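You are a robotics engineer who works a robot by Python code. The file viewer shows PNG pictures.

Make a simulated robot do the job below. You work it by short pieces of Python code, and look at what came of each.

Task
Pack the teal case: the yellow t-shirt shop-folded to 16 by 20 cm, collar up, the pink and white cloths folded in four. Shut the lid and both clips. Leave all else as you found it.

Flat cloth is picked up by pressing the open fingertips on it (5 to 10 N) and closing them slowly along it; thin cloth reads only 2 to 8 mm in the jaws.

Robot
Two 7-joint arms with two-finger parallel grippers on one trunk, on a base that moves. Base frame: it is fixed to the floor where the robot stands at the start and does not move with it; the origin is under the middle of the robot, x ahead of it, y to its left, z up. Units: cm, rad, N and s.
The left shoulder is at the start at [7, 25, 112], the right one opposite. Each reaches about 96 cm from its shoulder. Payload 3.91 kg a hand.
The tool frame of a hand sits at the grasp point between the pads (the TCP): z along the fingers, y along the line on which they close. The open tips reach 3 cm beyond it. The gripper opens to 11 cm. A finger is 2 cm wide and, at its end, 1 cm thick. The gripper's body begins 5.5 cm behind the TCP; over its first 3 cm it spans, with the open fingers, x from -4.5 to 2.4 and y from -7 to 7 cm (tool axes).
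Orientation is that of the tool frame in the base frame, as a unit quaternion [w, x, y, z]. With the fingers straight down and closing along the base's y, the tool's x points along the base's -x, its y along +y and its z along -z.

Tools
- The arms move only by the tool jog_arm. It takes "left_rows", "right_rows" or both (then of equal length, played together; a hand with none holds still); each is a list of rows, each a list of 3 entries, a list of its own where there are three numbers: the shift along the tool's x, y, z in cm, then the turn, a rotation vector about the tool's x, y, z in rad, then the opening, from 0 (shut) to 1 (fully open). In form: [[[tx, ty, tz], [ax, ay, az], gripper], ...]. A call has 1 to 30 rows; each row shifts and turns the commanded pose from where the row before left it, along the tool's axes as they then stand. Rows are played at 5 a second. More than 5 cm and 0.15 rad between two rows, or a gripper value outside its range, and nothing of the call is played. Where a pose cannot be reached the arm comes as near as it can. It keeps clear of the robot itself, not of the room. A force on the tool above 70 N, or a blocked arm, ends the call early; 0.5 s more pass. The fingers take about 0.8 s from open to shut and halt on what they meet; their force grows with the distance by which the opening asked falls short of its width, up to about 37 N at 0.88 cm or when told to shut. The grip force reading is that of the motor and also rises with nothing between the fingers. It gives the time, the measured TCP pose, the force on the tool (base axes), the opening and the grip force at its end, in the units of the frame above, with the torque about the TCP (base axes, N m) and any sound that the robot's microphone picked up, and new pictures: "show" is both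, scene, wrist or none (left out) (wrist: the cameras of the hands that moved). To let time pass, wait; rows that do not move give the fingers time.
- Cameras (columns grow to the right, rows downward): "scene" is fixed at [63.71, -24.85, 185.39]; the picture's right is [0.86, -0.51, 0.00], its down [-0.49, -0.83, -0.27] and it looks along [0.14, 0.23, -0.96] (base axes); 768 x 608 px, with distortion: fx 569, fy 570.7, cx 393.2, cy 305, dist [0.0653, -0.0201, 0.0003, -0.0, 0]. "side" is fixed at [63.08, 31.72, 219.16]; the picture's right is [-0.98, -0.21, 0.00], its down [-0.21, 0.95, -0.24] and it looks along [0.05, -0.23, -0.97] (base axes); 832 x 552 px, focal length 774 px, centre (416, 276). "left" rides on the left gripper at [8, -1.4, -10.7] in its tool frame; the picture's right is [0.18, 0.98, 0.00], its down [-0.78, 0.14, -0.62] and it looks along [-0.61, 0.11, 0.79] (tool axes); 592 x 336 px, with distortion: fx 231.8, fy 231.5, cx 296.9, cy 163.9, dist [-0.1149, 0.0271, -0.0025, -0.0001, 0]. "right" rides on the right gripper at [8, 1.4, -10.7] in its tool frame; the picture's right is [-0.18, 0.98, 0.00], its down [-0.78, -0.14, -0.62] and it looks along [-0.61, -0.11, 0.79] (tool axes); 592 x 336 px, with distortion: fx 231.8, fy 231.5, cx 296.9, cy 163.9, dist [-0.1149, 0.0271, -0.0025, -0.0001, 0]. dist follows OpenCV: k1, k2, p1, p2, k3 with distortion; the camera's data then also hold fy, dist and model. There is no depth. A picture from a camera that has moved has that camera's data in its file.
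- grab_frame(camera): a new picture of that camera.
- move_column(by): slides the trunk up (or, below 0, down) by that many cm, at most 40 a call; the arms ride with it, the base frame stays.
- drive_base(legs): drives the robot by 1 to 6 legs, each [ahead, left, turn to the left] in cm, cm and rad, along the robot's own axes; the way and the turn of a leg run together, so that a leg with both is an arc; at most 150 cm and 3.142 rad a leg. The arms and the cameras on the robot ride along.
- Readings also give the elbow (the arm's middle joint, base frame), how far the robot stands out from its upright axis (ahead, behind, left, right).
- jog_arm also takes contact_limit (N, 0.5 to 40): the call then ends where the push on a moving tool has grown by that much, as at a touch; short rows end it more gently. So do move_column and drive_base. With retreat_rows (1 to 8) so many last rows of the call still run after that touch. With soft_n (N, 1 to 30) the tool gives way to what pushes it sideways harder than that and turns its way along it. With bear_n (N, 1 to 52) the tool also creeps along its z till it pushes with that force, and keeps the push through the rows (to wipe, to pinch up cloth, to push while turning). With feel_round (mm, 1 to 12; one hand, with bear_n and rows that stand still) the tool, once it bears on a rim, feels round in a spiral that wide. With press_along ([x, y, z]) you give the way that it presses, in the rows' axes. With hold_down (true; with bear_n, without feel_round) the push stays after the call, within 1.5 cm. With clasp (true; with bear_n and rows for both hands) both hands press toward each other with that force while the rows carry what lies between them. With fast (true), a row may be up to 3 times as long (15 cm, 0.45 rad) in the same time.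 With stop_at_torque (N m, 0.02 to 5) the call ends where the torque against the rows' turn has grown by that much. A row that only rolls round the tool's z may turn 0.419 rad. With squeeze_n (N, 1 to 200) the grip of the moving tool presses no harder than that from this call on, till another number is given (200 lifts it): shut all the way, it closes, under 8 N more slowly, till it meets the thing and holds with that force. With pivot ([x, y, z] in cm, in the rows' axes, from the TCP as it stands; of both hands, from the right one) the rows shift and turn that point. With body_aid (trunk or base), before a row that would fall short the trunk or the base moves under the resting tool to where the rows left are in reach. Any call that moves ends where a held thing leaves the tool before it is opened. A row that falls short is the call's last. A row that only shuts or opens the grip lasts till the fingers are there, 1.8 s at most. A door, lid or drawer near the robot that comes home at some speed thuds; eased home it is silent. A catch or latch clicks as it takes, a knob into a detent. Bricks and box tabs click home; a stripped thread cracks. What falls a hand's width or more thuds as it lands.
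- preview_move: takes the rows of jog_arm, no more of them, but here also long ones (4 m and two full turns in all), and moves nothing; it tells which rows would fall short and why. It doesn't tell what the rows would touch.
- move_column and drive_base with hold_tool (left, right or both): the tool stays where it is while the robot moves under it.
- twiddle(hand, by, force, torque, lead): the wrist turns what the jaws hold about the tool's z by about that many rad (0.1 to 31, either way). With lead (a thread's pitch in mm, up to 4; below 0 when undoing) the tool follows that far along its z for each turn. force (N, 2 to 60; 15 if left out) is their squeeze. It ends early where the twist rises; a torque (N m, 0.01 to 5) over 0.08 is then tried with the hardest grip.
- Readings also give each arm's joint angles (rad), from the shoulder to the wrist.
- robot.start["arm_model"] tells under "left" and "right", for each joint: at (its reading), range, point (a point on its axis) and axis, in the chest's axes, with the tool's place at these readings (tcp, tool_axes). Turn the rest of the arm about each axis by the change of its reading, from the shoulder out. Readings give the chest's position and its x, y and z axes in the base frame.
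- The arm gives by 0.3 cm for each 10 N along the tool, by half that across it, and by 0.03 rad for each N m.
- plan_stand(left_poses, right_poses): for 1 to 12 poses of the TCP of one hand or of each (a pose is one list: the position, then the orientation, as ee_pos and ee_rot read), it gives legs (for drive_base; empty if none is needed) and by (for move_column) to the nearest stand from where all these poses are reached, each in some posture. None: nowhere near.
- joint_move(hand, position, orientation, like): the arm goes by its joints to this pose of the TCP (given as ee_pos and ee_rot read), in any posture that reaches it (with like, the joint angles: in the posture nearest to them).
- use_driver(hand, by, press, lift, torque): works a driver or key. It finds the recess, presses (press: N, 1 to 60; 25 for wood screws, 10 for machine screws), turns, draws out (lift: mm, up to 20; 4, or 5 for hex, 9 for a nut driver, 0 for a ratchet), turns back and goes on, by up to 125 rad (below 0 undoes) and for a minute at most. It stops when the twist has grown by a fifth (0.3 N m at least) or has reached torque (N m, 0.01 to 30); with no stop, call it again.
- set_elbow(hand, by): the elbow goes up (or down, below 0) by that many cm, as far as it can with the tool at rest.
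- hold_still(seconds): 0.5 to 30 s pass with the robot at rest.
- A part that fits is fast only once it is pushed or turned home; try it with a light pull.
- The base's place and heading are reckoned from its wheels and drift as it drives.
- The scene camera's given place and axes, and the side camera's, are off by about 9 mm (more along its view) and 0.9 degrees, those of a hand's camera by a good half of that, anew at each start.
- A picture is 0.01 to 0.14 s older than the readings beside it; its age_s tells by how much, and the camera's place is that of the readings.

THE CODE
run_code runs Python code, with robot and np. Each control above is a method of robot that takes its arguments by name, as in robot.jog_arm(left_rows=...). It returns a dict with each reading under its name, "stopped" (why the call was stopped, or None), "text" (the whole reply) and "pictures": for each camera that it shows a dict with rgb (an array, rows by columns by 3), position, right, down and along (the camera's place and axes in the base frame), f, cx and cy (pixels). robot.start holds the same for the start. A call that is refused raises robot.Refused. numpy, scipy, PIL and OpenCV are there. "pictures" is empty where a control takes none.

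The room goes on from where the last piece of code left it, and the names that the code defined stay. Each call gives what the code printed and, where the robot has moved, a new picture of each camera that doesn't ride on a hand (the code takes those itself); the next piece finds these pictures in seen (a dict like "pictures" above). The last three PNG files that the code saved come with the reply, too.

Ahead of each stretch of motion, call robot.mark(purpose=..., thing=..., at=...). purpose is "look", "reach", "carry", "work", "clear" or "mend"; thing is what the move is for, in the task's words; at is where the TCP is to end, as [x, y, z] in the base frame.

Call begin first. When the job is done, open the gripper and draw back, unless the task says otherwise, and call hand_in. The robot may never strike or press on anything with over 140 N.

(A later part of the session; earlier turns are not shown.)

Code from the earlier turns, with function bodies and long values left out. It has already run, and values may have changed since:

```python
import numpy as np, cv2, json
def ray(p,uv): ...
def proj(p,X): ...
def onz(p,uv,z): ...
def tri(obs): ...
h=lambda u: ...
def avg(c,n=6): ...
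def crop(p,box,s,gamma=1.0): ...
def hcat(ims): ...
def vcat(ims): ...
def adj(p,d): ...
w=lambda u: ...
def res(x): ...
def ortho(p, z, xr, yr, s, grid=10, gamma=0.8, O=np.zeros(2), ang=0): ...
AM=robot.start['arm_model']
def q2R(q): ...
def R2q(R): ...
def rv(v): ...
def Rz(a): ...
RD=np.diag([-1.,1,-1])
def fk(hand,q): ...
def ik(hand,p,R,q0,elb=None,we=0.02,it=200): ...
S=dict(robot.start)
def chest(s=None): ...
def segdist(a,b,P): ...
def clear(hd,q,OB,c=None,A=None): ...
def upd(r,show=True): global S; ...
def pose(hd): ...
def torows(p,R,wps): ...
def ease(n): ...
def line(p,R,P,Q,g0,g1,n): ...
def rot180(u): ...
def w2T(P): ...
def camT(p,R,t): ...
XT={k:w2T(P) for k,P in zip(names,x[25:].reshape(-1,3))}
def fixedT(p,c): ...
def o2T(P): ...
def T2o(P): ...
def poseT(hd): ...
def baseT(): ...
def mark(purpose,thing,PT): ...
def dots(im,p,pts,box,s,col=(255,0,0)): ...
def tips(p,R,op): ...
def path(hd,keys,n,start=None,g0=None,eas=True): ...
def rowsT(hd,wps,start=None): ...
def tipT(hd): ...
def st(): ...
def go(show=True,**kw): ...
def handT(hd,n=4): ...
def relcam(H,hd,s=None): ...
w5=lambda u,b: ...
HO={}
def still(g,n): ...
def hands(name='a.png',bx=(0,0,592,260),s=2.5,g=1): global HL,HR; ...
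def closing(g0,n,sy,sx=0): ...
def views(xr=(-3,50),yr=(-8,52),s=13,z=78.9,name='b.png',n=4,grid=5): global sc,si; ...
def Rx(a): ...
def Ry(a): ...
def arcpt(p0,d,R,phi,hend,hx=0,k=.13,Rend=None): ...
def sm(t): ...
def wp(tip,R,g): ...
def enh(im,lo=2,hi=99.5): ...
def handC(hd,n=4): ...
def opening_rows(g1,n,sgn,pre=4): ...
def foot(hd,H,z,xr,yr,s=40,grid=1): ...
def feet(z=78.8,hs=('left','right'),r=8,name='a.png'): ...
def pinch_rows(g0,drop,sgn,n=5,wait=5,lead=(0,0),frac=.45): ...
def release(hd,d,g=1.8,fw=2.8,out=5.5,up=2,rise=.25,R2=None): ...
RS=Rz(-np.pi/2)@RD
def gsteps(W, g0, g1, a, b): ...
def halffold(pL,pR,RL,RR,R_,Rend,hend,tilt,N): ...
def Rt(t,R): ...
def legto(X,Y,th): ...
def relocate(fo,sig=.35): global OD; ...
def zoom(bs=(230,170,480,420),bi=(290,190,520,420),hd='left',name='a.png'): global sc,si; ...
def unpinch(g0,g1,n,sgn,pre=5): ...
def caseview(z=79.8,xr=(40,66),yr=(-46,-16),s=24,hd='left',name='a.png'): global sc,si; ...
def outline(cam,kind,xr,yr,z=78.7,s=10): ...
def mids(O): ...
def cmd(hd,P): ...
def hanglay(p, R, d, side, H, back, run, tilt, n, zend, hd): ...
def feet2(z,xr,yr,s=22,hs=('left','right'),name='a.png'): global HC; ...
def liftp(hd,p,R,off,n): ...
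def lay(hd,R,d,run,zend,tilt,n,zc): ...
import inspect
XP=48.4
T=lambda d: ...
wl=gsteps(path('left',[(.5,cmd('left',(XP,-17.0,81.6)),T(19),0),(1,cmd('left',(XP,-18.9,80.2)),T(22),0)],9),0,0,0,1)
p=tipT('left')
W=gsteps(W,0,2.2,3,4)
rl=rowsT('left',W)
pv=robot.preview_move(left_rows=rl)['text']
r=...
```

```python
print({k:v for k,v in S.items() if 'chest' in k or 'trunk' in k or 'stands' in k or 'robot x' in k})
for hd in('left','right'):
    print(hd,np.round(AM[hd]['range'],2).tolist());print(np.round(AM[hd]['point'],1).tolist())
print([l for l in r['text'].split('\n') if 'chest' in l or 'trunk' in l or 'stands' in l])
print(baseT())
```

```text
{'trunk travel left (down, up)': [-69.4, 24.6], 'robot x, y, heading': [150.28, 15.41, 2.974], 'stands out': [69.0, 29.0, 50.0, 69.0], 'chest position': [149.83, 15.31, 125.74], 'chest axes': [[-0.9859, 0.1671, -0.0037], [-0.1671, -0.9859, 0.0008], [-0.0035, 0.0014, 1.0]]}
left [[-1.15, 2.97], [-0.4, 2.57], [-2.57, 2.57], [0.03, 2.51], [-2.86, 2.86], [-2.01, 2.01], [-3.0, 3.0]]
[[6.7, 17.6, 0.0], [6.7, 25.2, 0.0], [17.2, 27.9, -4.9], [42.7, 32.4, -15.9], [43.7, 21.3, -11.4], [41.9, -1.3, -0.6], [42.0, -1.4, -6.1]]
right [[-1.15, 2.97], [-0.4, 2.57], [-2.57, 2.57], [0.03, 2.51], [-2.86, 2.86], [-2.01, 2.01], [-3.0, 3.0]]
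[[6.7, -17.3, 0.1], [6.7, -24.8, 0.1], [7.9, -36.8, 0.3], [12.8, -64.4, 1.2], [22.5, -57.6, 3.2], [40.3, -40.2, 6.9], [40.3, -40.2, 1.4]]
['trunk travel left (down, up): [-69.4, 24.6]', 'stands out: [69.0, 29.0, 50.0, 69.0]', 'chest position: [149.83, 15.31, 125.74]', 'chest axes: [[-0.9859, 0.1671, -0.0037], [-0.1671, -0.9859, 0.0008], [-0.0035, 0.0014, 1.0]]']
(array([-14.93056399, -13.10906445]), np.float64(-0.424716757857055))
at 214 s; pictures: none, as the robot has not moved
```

```python
def toC(P,R,B):
    X,Y,th,zc=B;Q=Rz(th);return Q.T@(np.array(P,float)-[X-.45*0,Y,zc]),Q.T@R
def fromC(P,B): return Rz(B[2])@P+[B[0],B[1],B[3]]
def chain(hd,poses,B,q0,verbose=False):
    q=np.array(q0);out=[];lo,hi=np.array(AM[hd]['range']).T
    for nm,tip,R in poses:
        p,Q=toC(np.array(tip)-3*R[:,2],R,B);q,e=ik(hd,p,Q,q,it=60)
        pts=fk(hd,q)[2];m=np.minimum(q-lo,hi-q)
        out.append((nm,round(e,2),round(m.min(),2),int(m.argmin())+1,round(np.linalg.norm(pts[5]-pts[1])),q.round(2).tolist(),fromC(pts[3],B).round(0).tolist()))
    return out
pit=lambda d,R:Ry(-np.radians(d))@R   # tilt so the fingers point toward +X
print(pit(45,RD)[:,2])
PR=[('mid',(35,-10,92),Rz(-.3)@RS),('pinch',(58,10.2,78.4),RS),('lift',(58,10.2,92.4),RS),('lay',(41.5,10.2,79.4),pit(25,RS)),('m',(45,15,84),Rz(.8)@RS),('p2',(48,20,78.7),RD),('up',(57.5,3.5,93.5),RD),('in',(57.5,-12,89),T(10)),('end',(57.5,-19.7,80.4),T(22))]
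PL=[('mid',(50,10,92),Rz(.8)@RS),('pinch',(59,29.6,78.6),RS),('lift',(59,29.6,92.6),RS),('lay',(42.5,29.6,79.6),pit(25,RS)),('m',(45,25,84),Rz(.8)@RS),('p2',(48,20,78.7),RD),('up',(57.5,3.5,93.5),RD),('in',(57.5,-12,89),T(10)),('end',(57.5,-19.7,80.4),T(22))]
for B in [(-9,-2,.17,126),(-6,0,.1,122),(-3,0,0,122)]:
    print(B)
    for o in chain('right',PR,B,S['right_joint angles']): print('  R',o)
    for o in chain('left',PL,B,S['left_joint angles']): print('  L',o)
sc=fixedT(avg('scene',8),'scene');si=fixedT(avg('side',8),'side')
hcat([crop(sc,(90,130,330,400),3.2),crop(si,(450,210,560,510),2.9)]).save('a.png')
```

```text
[ 0.70710678  0.         -0.70710678]
(-9, -2, 0.17, 126)
  R ('mid', np.float64(0.0), np.float64(0.31), 4, 39, [1.43, 0.77, -1.79, 2.2, -1.84, 1.38, 0.37], [36.0, -46.0, 122.0])
  R ('pinch', np.float64(0.0), np.float64(0.45), 2, 71, [1.24, 0.05, -1.72, 0.88, -1.73, 1.24, -0.52], [39.0, -19.0, 113.0])
  R ('lift', np.float64(0.0), np.float64(0.54), 2, 68, [1.43, 0.14, -1.65, 1.11, -1.65, 1.41, -0.42], [41.0, -22.0, 120.0])
  R ('lay', np.float64(0.0), np.float64(0.41), 5, 54, [1.17, 0.19, -1.85, 1.7, -2.45, 1.41, 0.33], [39.0, -25.0, 110.0])
  R ('m', np.float64(0.0), np.float64(0.5), 2, 62, [1.22, 0.1, -1.63, 1.36, -1.89, 1.41, -0.91], [39.0, -21.0, 113.0])
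  R ('p2', np.float64(0.0), np.float64(0.32), 2, 70, [1.19, -0.09, -1.69, 1.0, -1.85, 1.3, -1.83], [37.0, -14.0, 111.0])
  R ('up', np.float64(0.0), np.float64(0.54), 6, 64, [1.4, 0.32, -1.58, 1.3, -1.71, 1.47, -1.98], [41.0, -29.0, 120.0])
  R ('in', np.float64(0.0), np.float64(0.75), 6, 59, [1.28, 0.72, -1.53, 1.52, -1.68, 1.26, -2.19], [36.0, -45.0, 117.0])
  R ('end', np.float64(0.0), np.float64(0.46), 7, 61, [1.06, 0.87, -1.46, 1.41, -1.52, 1.01, -2.55], [30.0, -50.0, 113.0])
  L ('mid', np.float64(0.0), np.float64(0.44), 6, 60, [1.27, 0.3, -1.46, 1.48, 1.29, -1.56, 0.22], [28.0, 40.0, 115.0])
  L ('pinch', np.float64(0.0), np.float64(0.72), 6, 71, [1.17, 0.37, -1.51, 0.93, 1.32, -1.29, -1.15], [26.0, 42.0, 111.0])
  L ('lift', np.float64(0.0), np.float64(0.52), 6, 67, [1.34, 0.46, -1.47, 1.14, 1.38, -1.49, -1.06], [26.0, 46.0, 118.0])
  L ('lay', np.float64(0.0), np.float64(0.62), 4, 48, [0.91, 0.87, -1.47, 1.9, 0.65, -1.08, -0.53], [10.0, 56.0, 109.0])
  L ('m', np.float64(0.0), np.float64(0.48), 6, 55, [1.0, 0.62, -1.3, 1.64, 1.11, -1.53, 0.03], [18.0, 50.0, 108.0])
  L ('p2', np.float64(0.0), np.float64(0.48), 6, 60, [0.9, 0.44, -1.23, 1.45, 0.98, -1.52, 0.75], [20.0, 44.0, 104.0])
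  L ('up', np.float64(0.0), np.float64(0.33), 6, 68, [1.2, 0.01, -1.22, 1.08, 1.08, -1.68, 0.8], [31.0, 29.0, 112.0])
  L ('in', np.float64(2.16), np.float64(0.02), 2, 74, [1.3, -0.38, -1.57, 0.65, 1.22, -1.5, 0.89], [31.0, 13.0, 116.0])
  L ('end', np.float64(10.19), np.float64(0.02), 2, 73, [1.13, -0.38, -1.57, 0.76, 0.95, -1.37, 1.01], [29.0, 13.0, 111.0])
(-6, 0, 0.1, 122)
  R ('mid', np.float64(0.0), np.float64(0.23), 4, 36, [1.5, 0.75, -1.76, 2.28, -1.76, 1.42, 0.38], [36.0, -47.0, 120.0])
  R ('pinch', np.float64(0.0), np.float64(0.47), 2, 68, [1.31, 0.07, -1.75, 1.07, -1.71, 1.28, -0.43], [42.0, -21.0, 111.0])
  R ('lift', np.float64(0.0), np.float64(0.53), 2, 65, [1.49, 0.13, -1.66, 1.23, -1.61, 1.45, -0.37], [43.0, -23.0, 119.0])
  R ('lay', np.float64(0.0), np.float64(0.47), 5, 50, [1.24, 0.15, -1.87, 1.82, -2.4, 1.48, 0.37], [41.0, -25.0, 109.0])
  R ('m', np.float64(0.0), np.float64(0.48), 2, 59, [1.33, 0.08, -1.69, 1.48, -1.8, 1.41, -0.83], [42.0, -21.0, 112.0])
  R ('p2', np.float64(0.0), np.float64(0.32), 2, 66, [1.28, -0.09, -1.75, 1.17, -1.78, 1.32, -1.73], [40.0, -15.0, 110.0])
  R ('up', np.float64(0.0), np.float64(0.53), 6, 61, [1.49, 0.3, -1.63, 1.41, -1.63, 1.48, -1.93], [43.0, -30.0, 119.0])
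  R ('in', np.float64(0.0), np.float64(0.73), 6, 56, [1.38, 0.72, -1.6, 1.61, -1.62, 1.28, -2.16], [36.0, -46.0, 116.0])
  R ('end', np.float64(0.0), np.float64(0.5), 7, 59, [1.18, 0.88, -1.55, 1.52, -1.49, 1.03, -2.5], [31.0, -51.0, 112.0])
  L ('mid', np.float64(0.0), np.float64(0.37), 6, 55, [1.29, 0.39, -1.42, 1.67, 1.32, -1.64, 0.37], [33.0, 43.0, 112.0])
  L ('pinch', np.float64(0.0), np.float64(0.66), 6, 65, [1.2, 0.57, -1.51, 1.26, 1.31, -1.34, -0.96], [28.0, 49.0, 109.0])
  L ('lift', np.float64(0.0), np.float64(0.46), 6, 61, [1.37, 0.63, -1.45, 1.4, 1.41, -1.55, -0.91], [29.0, 51.0, 116.0])
  L ('lay', np.float64(0.0), np.float64(0.41), 4, 42, [0.95, 1.0, -1.51, 2.1, 0.63, -1.16, -0.39], [14.0, 60.0, 108.0])
  L ('m', np.float64(0.0), np.float64(0.45), 6, 50, [1.05, 0.75, -1.33, 1.85, 1.18, -1.56, 0.19], [22.0, 54.0, 107.0])
  L ('p2', np.float64(0.0), np.float64(0.44), 6, 55, [0.93, 0.57, -1.26, 1.68, 1.04, -1.56, 0.92], [24.0, 48.0, 102.0])
  L ('up', np.float64(0.0), np.float64(0.25), 6, 64, [1.23, 0.13, -1.22, 1.3, 1.15, -1.76, 0.97], [35.0, 33.0, 109.0])
  L ('in', np.float64(0.0), np.float64(0.04), 2, 73, [1.27, -0.36, -1.36, 0.73, 1.05, -1.71, 0.95], [35.0, 13.0, 112.0])
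  L ('end', np.float64(7.69), np.float64(0.02), 2, 73, [1.19, -0.38, -1.57, 0.78, 1.03, -1.5, 1.08], [33.0, 12.0, 109.0])
(-3, 0, 0, 122)
  R ('mid', np.float64(0.0), np.float64(0.22), 4, 36, [1.49, 0.63, -1.75, 2.29, -1.77, 1.44, 0.41], [37.0, -47.0, 119.0])
  R ('pinch', np.float64(0.0), np.float64(0.37), 2, 68, [1.28, -0.03, -1.74, 1.08, -1.75, 1.3, -0.41], [42.0, -22.0, 111.0])
  R ('lift', np.float64(0.0), np.float64(0.42), 2, 65, [1.47, 0.02, -1.63, 1.24, -1.64, 1.48, -0.35], [43.0, -24.0, 118.0])
  R ('lay', np.float64(0.0), np.float64(0.44), 2, 51, [1.23, 0.04, -1.88, 1.82, -2.41, 1.5, 0.36], [41.0, -25.0, 108.0])
  R ('m', np.float64(0.0), np.float64(0.37), 2, 60, [1.3, -0.03, -1.69, 1.48, -1.83, 1.44, -0.83], [42.0, -22.0, 111.0])
  R ('p2', np.float64(0.0), np.float64(0.21), 2, 67, [1.26, -0.2, -1.76, 1.16, -1.8, 1.33, -1.73], [41.0, -15.0, 110.0])
  R ('up', np.float64(0.0), np.float64(0.51), 6, 61, [1.48, 0.19, -1.62, 1.41, -1.65, 1.49, -1.92], [43.0, -31.0, 119.0])
  R ('in', np.float64(0.0), np.float64(0.71), 6, 56, [1.37, 0.61, -1.59, 1.63, -1.64, 1.3, -2.13], [37.0, -46.0, 116.0])
  R ('end', np.float64(0.0), np.float64(0.53), 7, 58, [1.17, 0.79, -1.54, 1.54, -1.54, 1.06, -2.47], [31.0, -52.0, 111.0])
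  L ('mid', np.float64(0.0), np.float64(0.37), 6, 49, [1.27, 0.56, -1.41, 1.86, 1.32, -1.64, 0.5], [37.0, 45.0, 112.0])
  L ('pinch', np.float64(0.0), np.float64(0.69), 6, 60, [1.16, 0.78, -1.51, 1.48, 1.3, -1.32, -0.84], [31.0, 52.0, 110.0])
  L ('lift', np.float64(0.0), np.float64(0.47), 6, 56, [1.34, 0.85, -1.44, 1.62, 1.42, -1.54, -0.8], [31.0, 54.0, 116.0])
  L ('lay', np.float64(0.0), np.float64(0.28), 4, 37, [0.9, 1.17, -1.55, 2.24, 0.54, -1.14, -0.26], [18.0, 61.0, 111.0])
  L ('m', np.float64(0.0), np.float64(0.49), 4, 44, [1.03, 0.94, -1.36, 2.02, 1.19, -1.5, 0.29], [25.0, 56.0, 109.0])
  L ('p2', np.float64(0.0), np.float64(0.5), 6, 49, [0.92, 0.75, -1.31, 1.85, 1.07, -1.51, 1.05], [28.0, 51.0, 104.0])
  L ('up', np.float64(0.0), np.float64(0.25), 6, 58, [1.21, 0.31, -1.24, 1.53, 1.22, -1.76, 1.13], [40.0, 36.0, 109.0])
  L ('in', np.float64(0.0), np.float64(0.24), 6, 69, [1.25, -0.15, -1.39, 1.05, 1.11, -1.77, 1.15], [41.0, 17.0, 110.0])
  L ('end', np.float64(3.77), np.float64(0.02), 2, 74, [1.19, -0.38, -1.57, 0.71, 1.06, -1.62, 1.12], [38.0, 8.0, 109.0])
at 214 s; pictures: a.png
```

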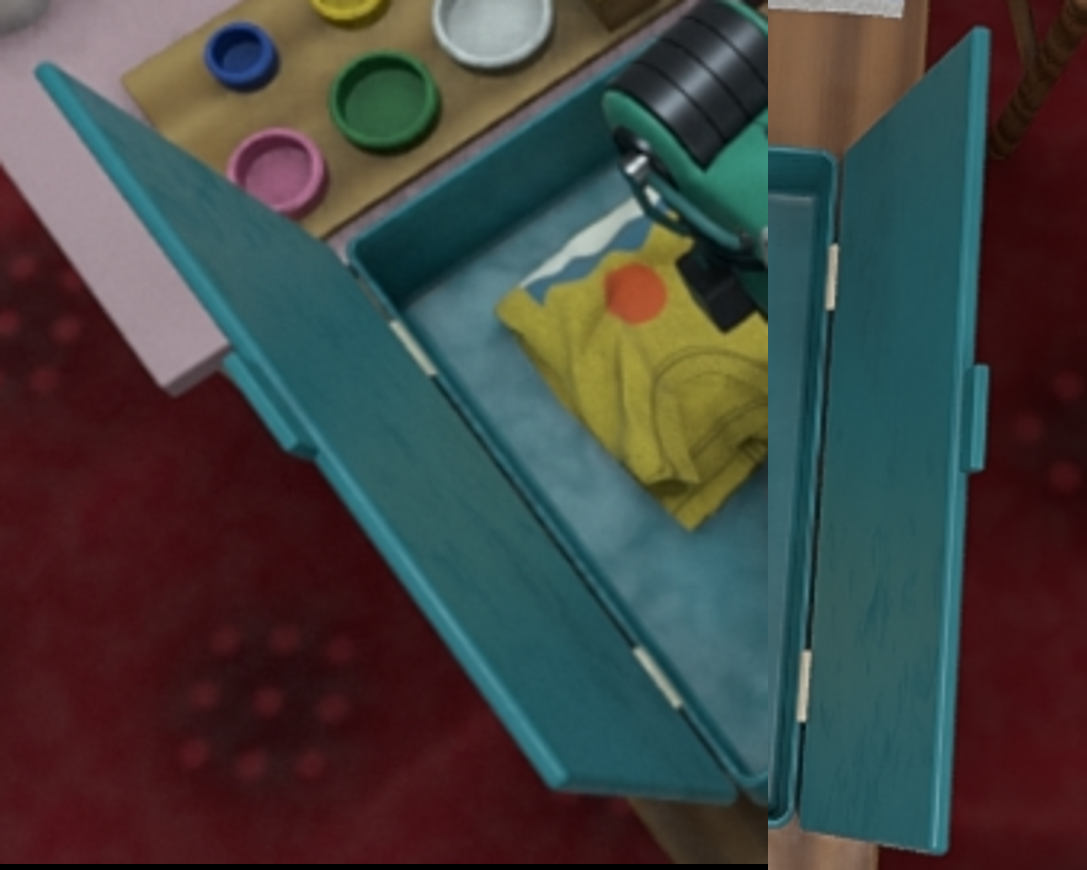

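```python
p=tipT('left')
W=gsteps(path('left',[(1,p+[-.5,2.5,6],Rz(-.55)@RD,3.5)],7),2.2,3.5,1,3)
rl=rowsT('left',W)
pv=robot.preview_move(left_rows=rl)['text'];print(pv)
if pv.startswith('every row'):
    mark('reach','white cloth',(59,29.6,82))
    r=go(left_rows=rl,show=False)
    b0,a0=baseT()
    leg=legto(-9,-2,a0+(0.17-a0)/1.045);print(leg)
    r=robot.drive_base(legs=[leg]);upd(r,False);print(r['stopped']);print([l for l in r['text'].split('\n') if not l.startswith(('left_','right_'))]);st();print(baseT())
    hands()
    views((38,74),(-26,36),14)
```

```text
every row is in reach
t 216.2 stopped None
  > left joints allow a turn about the tool's z of: [3.84, -2.269]
[4.38, 11.99, 0.569]
None
['time_s: 218.3', 'trunk travel left (down, up): [-69.3, 24.7]', 'robot x, y, heading: [147.67, 2.86, -2.75]', 'stands out: [66.0, 29.0, 57.0, 69.0]', 'chest position: [146.78, 2.96, 125.75]', 'chest axes: [[-0.9257, -0.3781, -0.0034], [0.3781, -0.9258, 0.0016], [-0.0038, 0.0002, 1.0]]', 'stops so far: 1']
  left tip [48.53 25.2  95.21] z [-0.01  0.   -1.  ] x [-1.   -0.01  0.01] F [0.1 0.3 0.2] op 3.44 gf 0.0 q [1.24, 0.69, -1.33, 1.69, 1.32, -1.63, 0.84] el [ 22.  52. 116.]
  right tip [ 31.5  -25.27  93.95] z [-0.  0. -1.] x [0.01 1.   0.  ] F [0.  0.  0.1] op 3.56 gf 0.1 q [1.52, 1.21, -1.86, 2.41, -1.84, 1.36, -0.2] el [ 22. -60. 124.]
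(array([-9.2148987 , -1.63536539]), np.float64(0.1344685493225306))
at 218 s; pictures: scene, side, a.png, b.png
```

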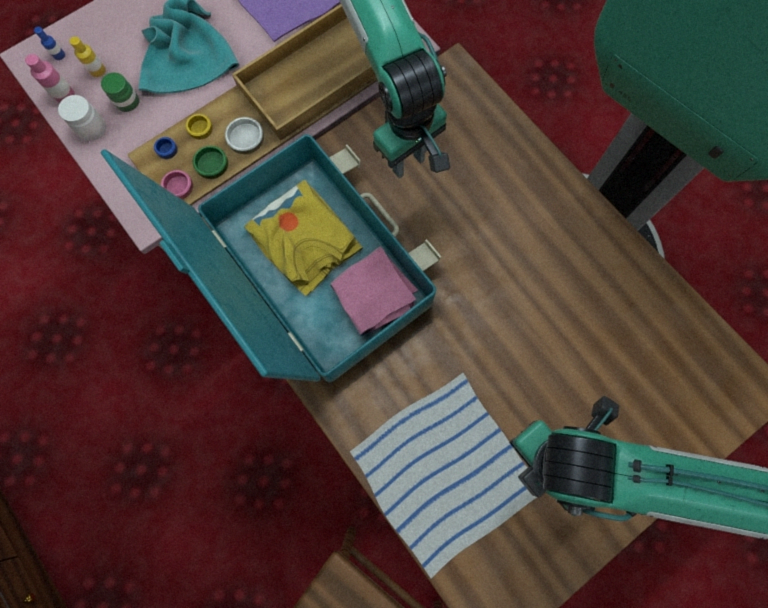

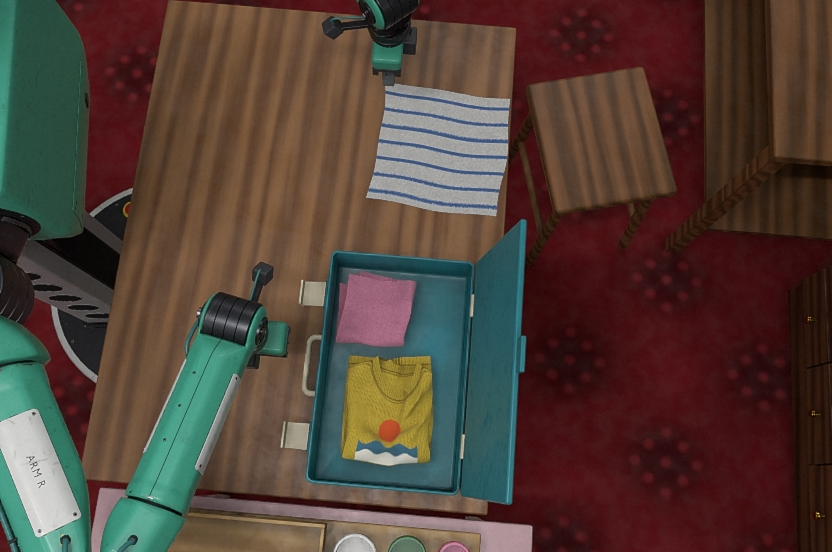

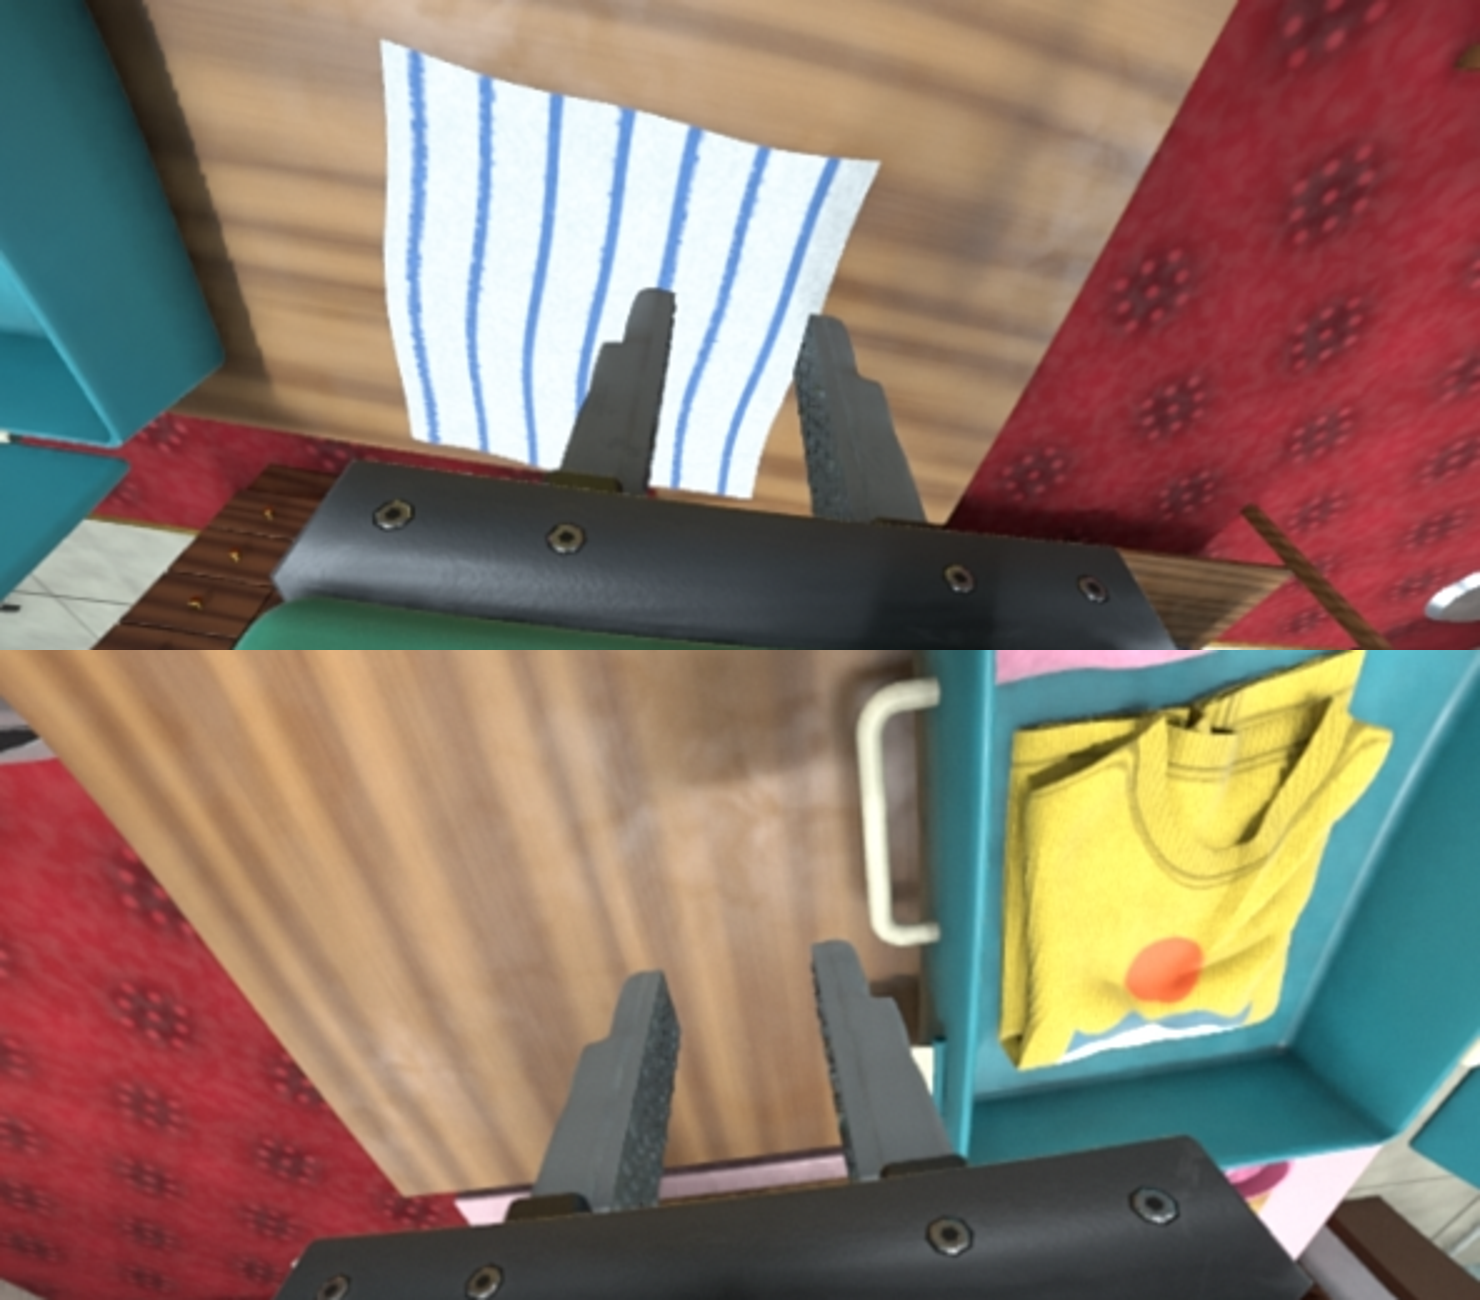

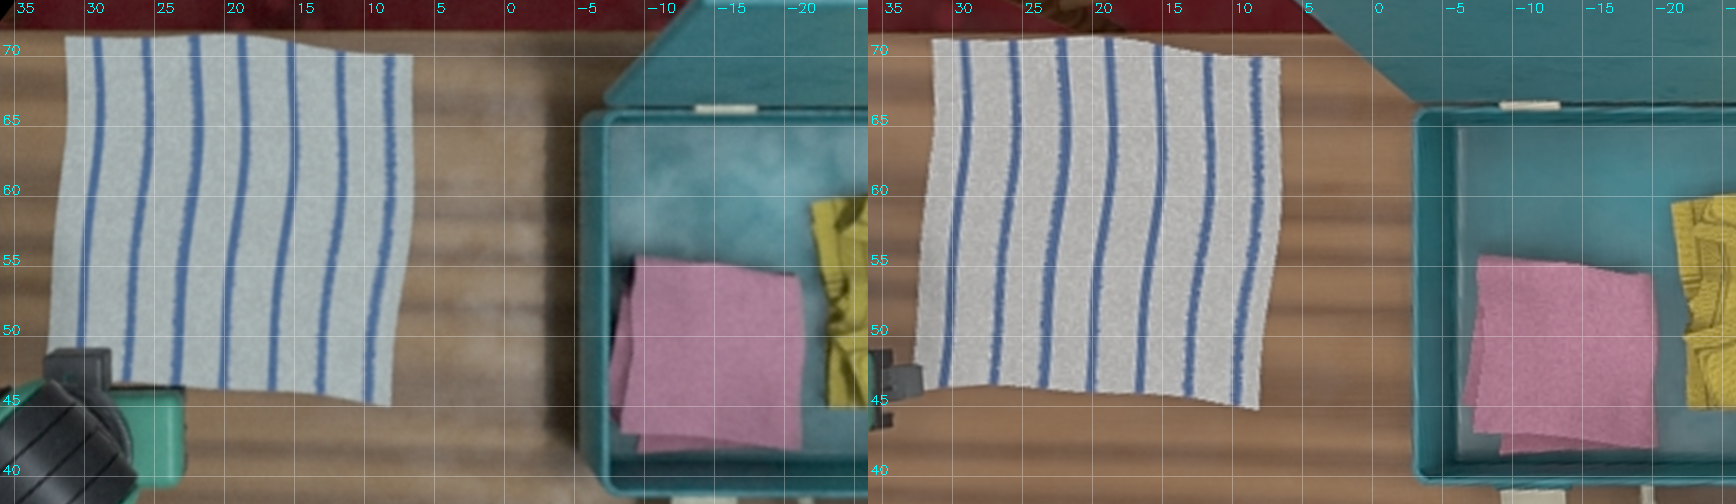

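```python
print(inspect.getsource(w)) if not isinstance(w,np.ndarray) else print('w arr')
w2=lambda u:(np.array(u,float)+.5)/2.5-.5
relocate({'left':[(XT['white far-left'],w2((381,40))),(XT['white far-right'],w2((880,162))),(XT['white near-right'],w2((752,498))),(XT['white near-left'],w2((412,437)))],
          'right':[(XT['table far-left'],w2((400,545))),(np.array([44.85,-22.35,79.3]),w2((1014,81)))]})
print(HO);st()
HLc,HRc=handC('left'),handC('right')
hcat([ortho(HLc,78.7,(42,74),(3,36),20,2),ortho(HRc,79.5,(30,62),(-48,-15),20,2),ortho(si,79.5,(30,62),(-48,-15),20,2)]).save('a.png')
```

```text
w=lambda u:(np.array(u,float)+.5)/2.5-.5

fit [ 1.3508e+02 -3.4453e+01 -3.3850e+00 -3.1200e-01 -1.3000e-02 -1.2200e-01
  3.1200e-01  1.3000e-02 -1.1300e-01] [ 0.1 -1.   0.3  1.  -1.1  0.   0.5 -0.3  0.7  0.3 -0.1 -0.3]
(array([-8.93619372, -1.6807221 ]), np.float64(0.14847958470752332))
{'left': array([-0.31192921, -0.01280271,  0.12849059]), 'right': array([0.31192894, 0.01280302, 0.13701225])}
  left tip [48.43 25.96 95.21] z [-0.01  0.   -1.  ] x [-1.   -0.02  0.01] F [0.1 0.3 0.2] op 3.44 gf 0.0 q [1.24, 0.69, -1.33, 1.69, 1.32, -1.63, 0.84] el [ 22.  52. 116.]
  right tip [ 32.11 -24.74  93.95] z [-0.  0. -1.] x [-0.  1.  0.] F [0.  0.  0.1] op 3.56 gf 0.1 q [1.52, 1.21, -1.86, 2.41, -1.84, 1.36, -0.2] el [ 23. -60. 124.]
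at 218 s; pictures: a.png
```

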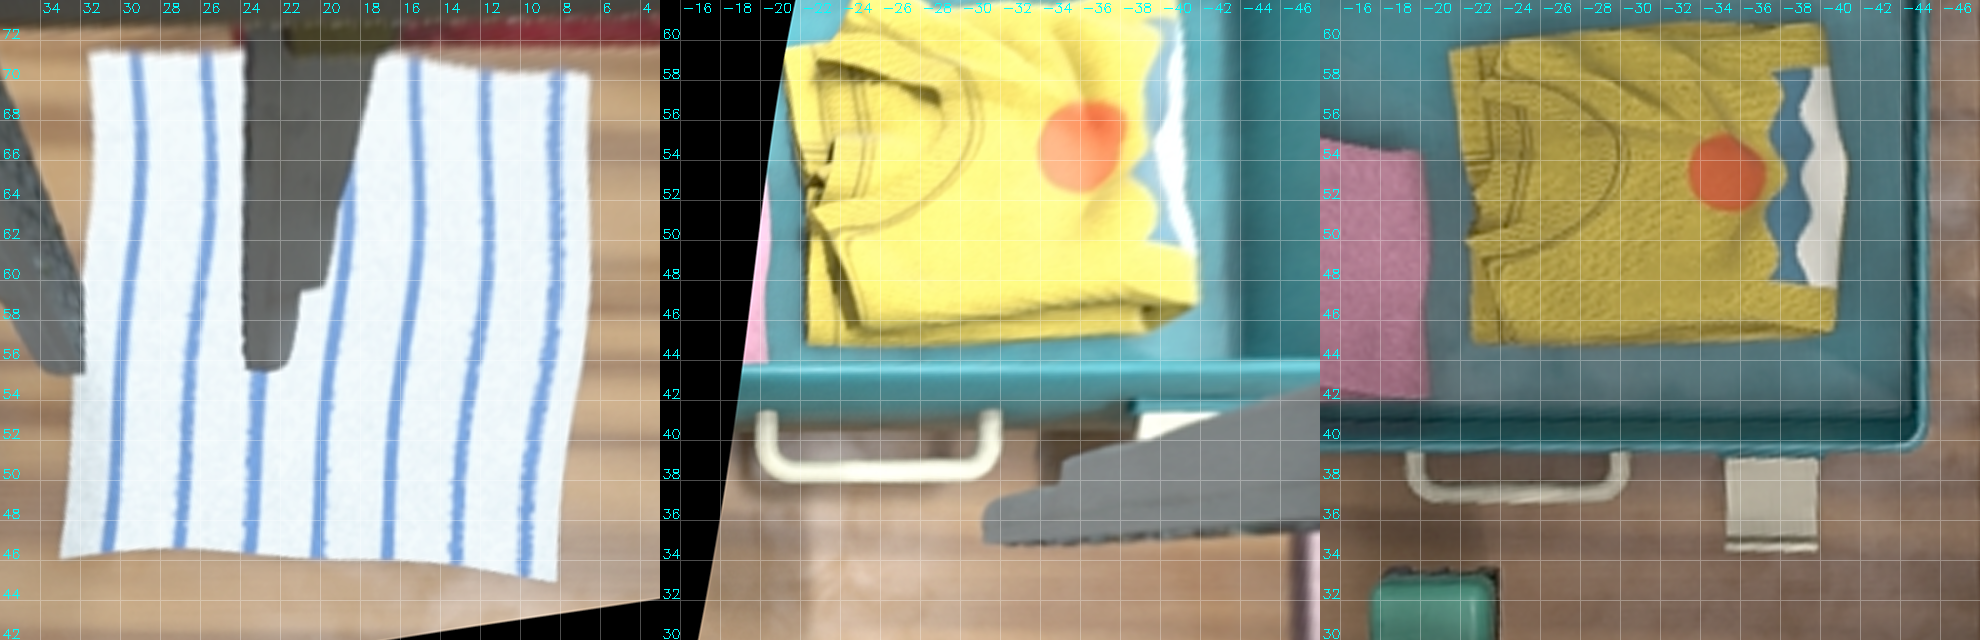

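```python
RW=Rz(-.056)@RS
PWr=np.array([57.75,9.6,80.2]);PWl=np.array([58.85,29.4,80.4])
n=24
wr=path('right',[(.5,(46,-4,92.5),Rz(-.03)@RS,3.5),(.8,(56,8,86),RW,3.5),(1,cmd('right',PWr),RW,3.5)],n)
wl=path('left',[(.5,(54,30,90),Rz(.55)@RS,3.5),(.8,(58.4,29.8,84.5),RW,3.5),(1,cmd('left',PWl),RW,3.5)],n)
wr=gsteps(wr,3.5,3.5,0,1);wl=gsteps(wl,3.5,3.5,0,1)
rr,rl=rowsT('right',wr),rowsT('left',wl)
pv=robot.preview_move(left_rows=rl,right_rows=rr)['text'];print(pv)
if pv.startswith('every row'):
    mark('reach','white cloth',PWl+[0,0,1.3])
    r=go(left_rows=rl,right_rows=rr)
    feet2(78.7,(44,73),(3,36),18)
```

```text
every row is in reach
t 224.3 stopped None
  > left joints allow a turn about the tool's z of: [1.745, -4.189]
  > right joints allow a turn about the tool's z of: [3.491, -2.618]
  left tip [59.2  29.62 80.35] z [ 0.   -0.01 -1.  ] x [ 0.05  1.   -0.01] F [0.2 0.1 0.2] op 3.44 gf 0.0 q [1.18, 0.46, -1.48, 1.08, 1.3, -1.32, -1.14] el [ 26.  45. 112.]
  right tip [57.48  9.6  80.2 ] z [-0. -0. -1.] x [ 0.06  1.   -0.  ] F [-0.  -0.1  0.5] op 3.56 gf 0.1 q [1.29, 0.08, -1.76, 1.01, -1.71, 1.25, -0.39] el [ 40. -21. 115.]
at 224 s; pictures: scene, side, a.png
```

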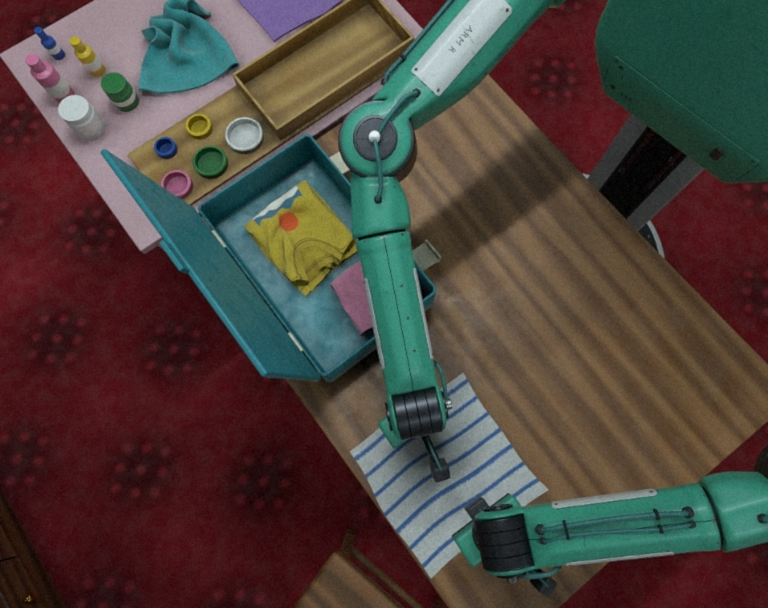

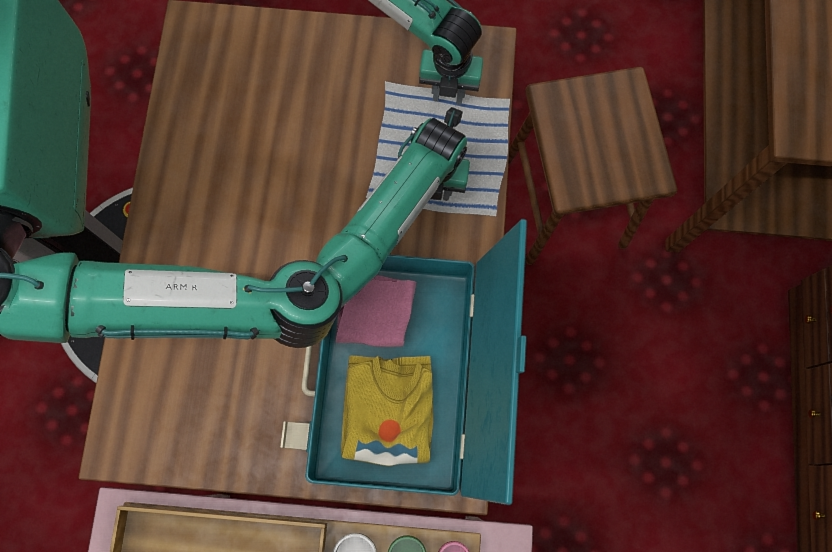

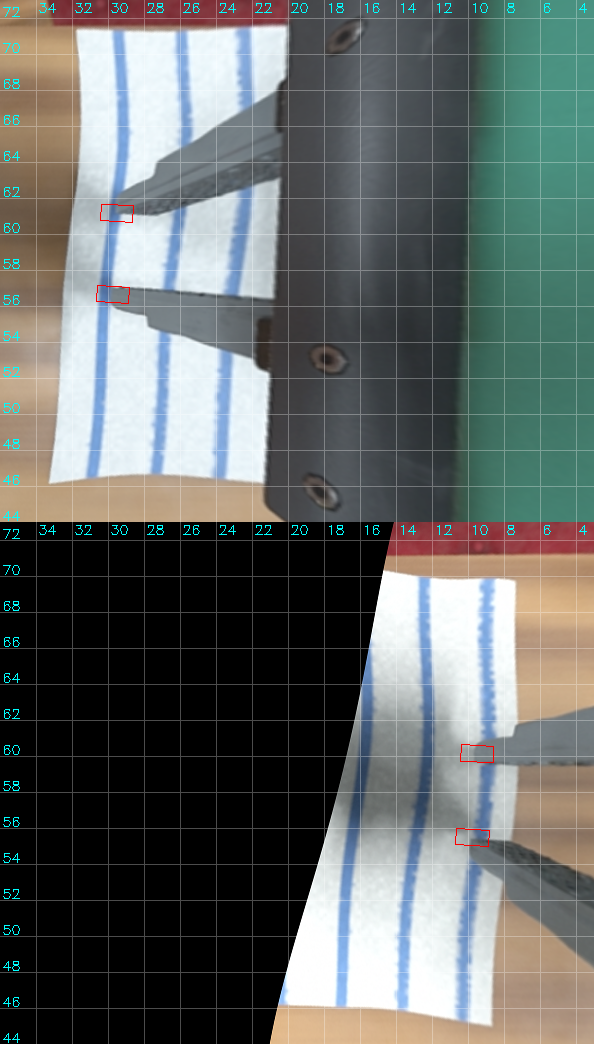

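```python
g=3.5
rl=[[[0,0,.6],[0,0,0],g/11],[[0,0,.4],[0,0,0],g/11]]+still(g,6)+closing(g,8,0)
rr=[[[.35,-.2,.6],[0,0,0],g/11],[[0,0,.4],[0,0,0],g/11]]+still(g,6)+closing(g,8,0)
mark('work','white cloth',PWl+[0,0,1.2])
r=go(left_rows=rl,right_rows=rr,bear_n=7)
hands()
```

```text
t 238.9 stopped None
  > left joints allow a turn about the tool's z of: [1.745, -4.887]
  > right joints allow a turn about the tool's z of: [3.491, -2.443]
  left tip [59.26 29.57 78.58] z [ 0. -0. -1.] x [ 0.05  1.   -0.  ] F [-0.3 -0.5  6. ] op 0.17 gf 36.9 q [1.15, 0.44, -1.47, 1.03, 1.28, -1.3, -1.16] el [ 26.  44. 111.]
  right tip [57.31  9.99 78.15] z [ 0. -0. -1.] x [ 0.06  1.   -0.  ] F [0.1 0.4 8.2] op 0.17 gf 36.5 q [1.26, 0.05, -1.76, 0.96, -1.72, 1.22, -0.41] el [ 40. -20. 113.]
at 239 s; pictures: scene, side, a.png
```

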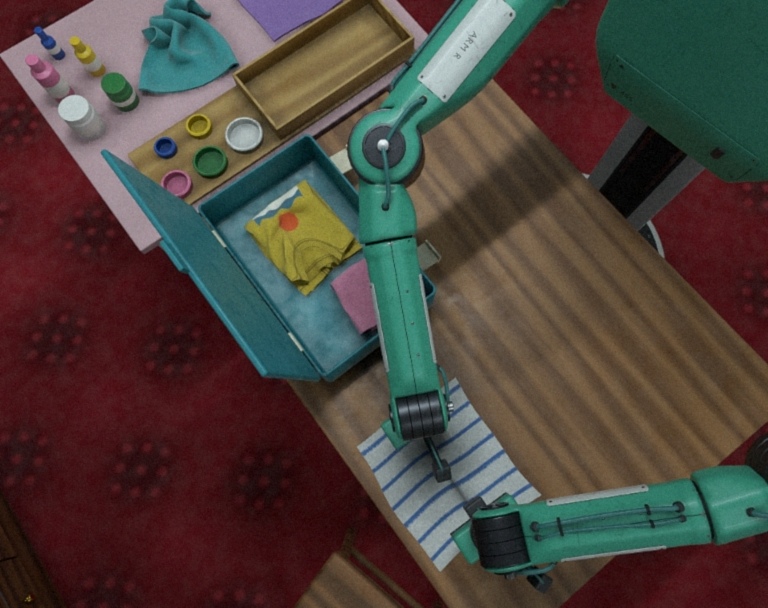

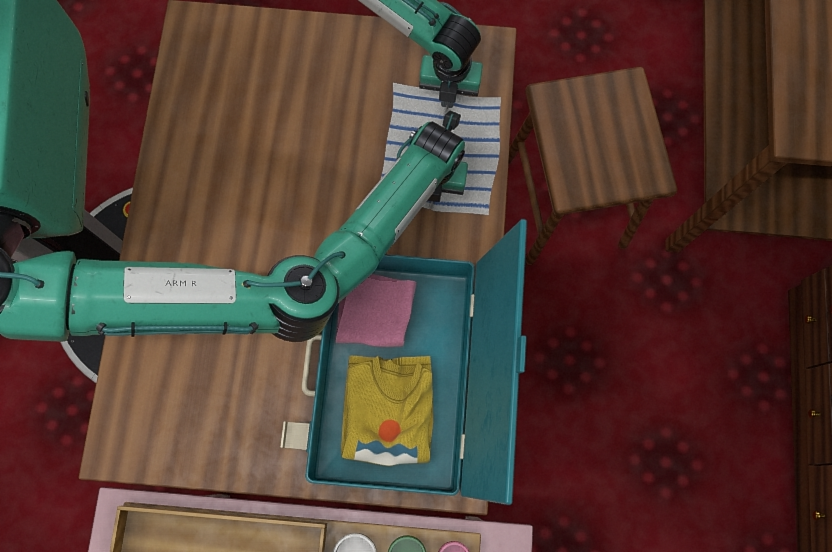

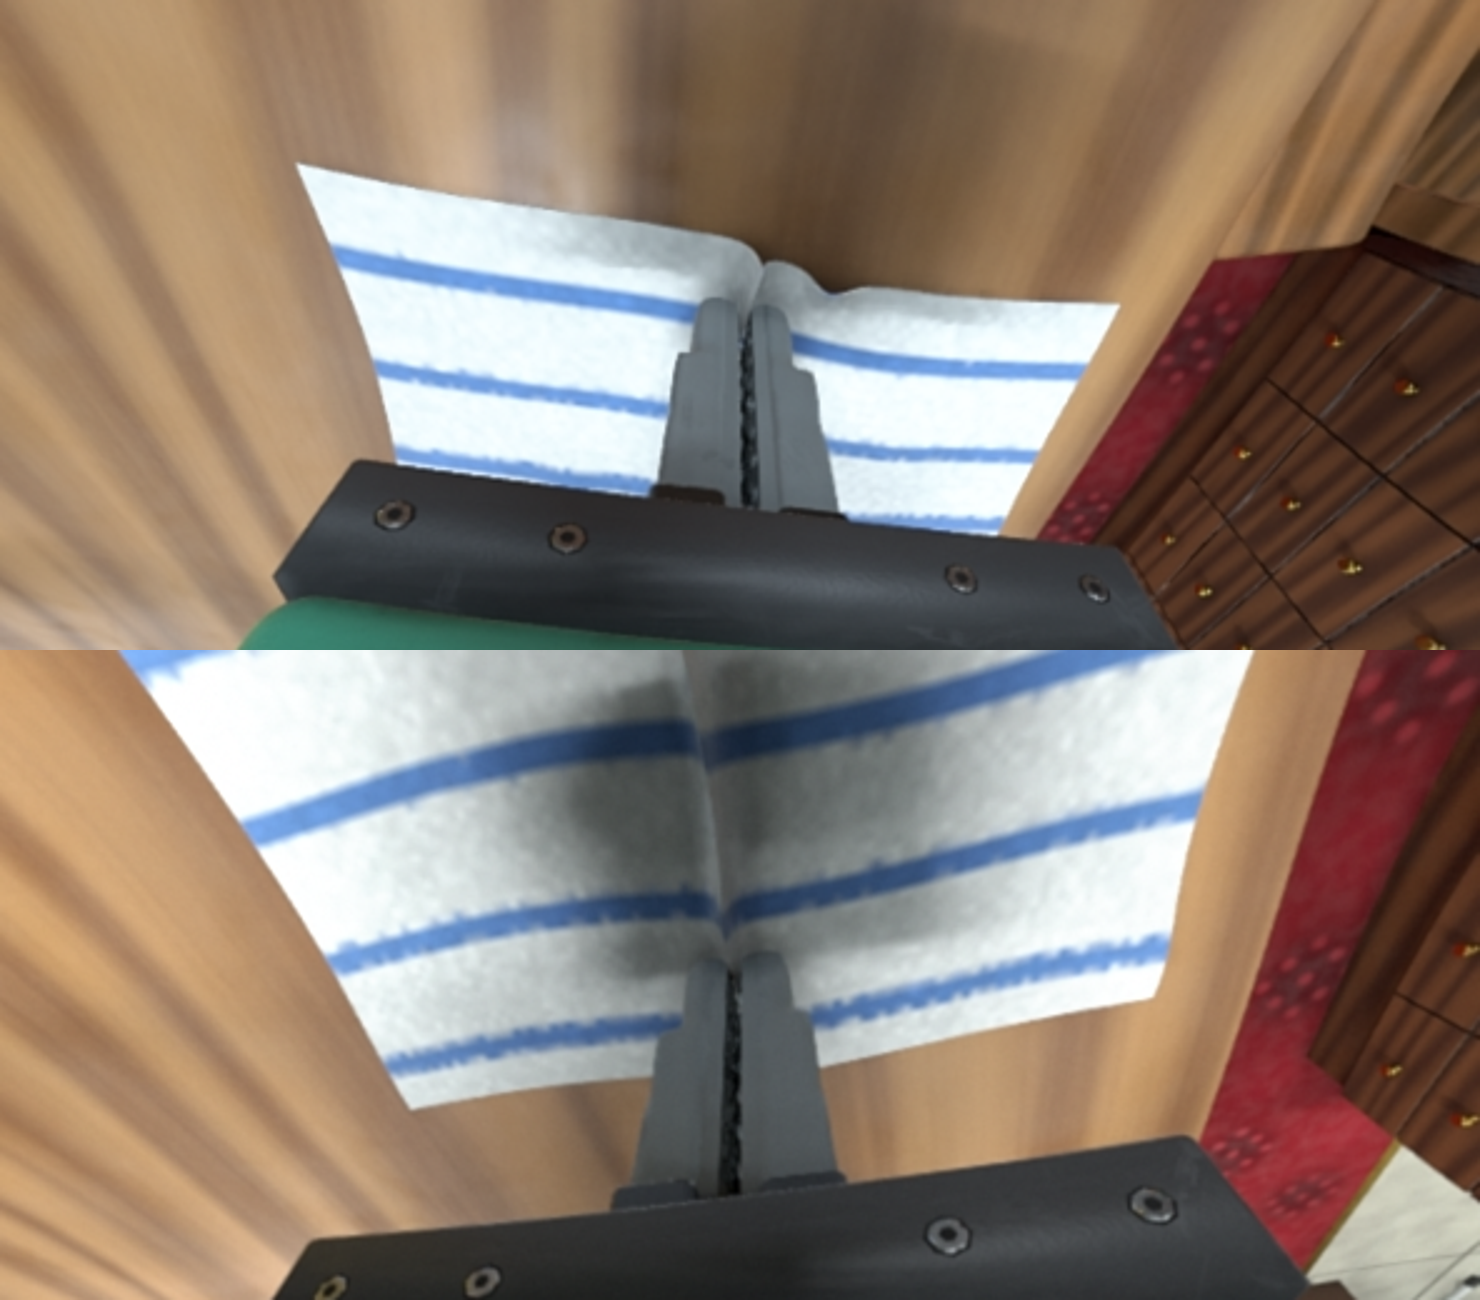

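```python
pl,pr=tipT('left'),tipT('right');ZC={'left':pl[2],'right':pr[2]}
wl=liftp('left',pl,RW,(0,0,14),13);wr=liftp('right',pr,RW,(0,0,14),13)
rr,rl=rowsT('right',wr),rowsT('left',wl)
pv=robot.preview_move(left_rows=rl,right_rows=rr)['text'];print(pv)
if pv.startswith('every row'):
    mark('work','white cloth',pl+[0,0,17])
    r=go(left_rows=rl,right_rows=rr)
    hands()
    sc=fixedT(avg('scene',4),'scene');si=fixedT(avg('side',4),'side')
    hcat([crop(sc,(330,350,600,600),2.8),crop(si,(340,10,560,240),3)]).save('b.png')
```

```text
every row is in reach
t 242.5 stopped None
  > left joints allow a turn about the tool's z of: [1.92, -4.189]
  > right joints allow a turn about the tool's z of: [3.316, -2.618]
  left tip [59.17 29.58 92.21] z [-0.   -0.01 -1.  ] x [ 0.05  1.   -0.01] F [ 0.3 -0.2  0. ] op 0.17 gf 37.1 q [1.31, 0.53, -1.42, 1.24, 1.35, -1.51, -1.08] el [ 26.  47. 117.]
  right tip [57.29 10.01 91.73] z [-0. -0. -1.] x [ 0.06  1.   -0.  ] F [ 0.1  0.3 -0.1] op 0.17 gf 36.7 q [1.44, 0.13, -1.69, 1.17, -1.64, 1.4, -0.32] el [ 42. -23. 121.]
at 243 s; pictures: scene, side, a.png, b.png
```

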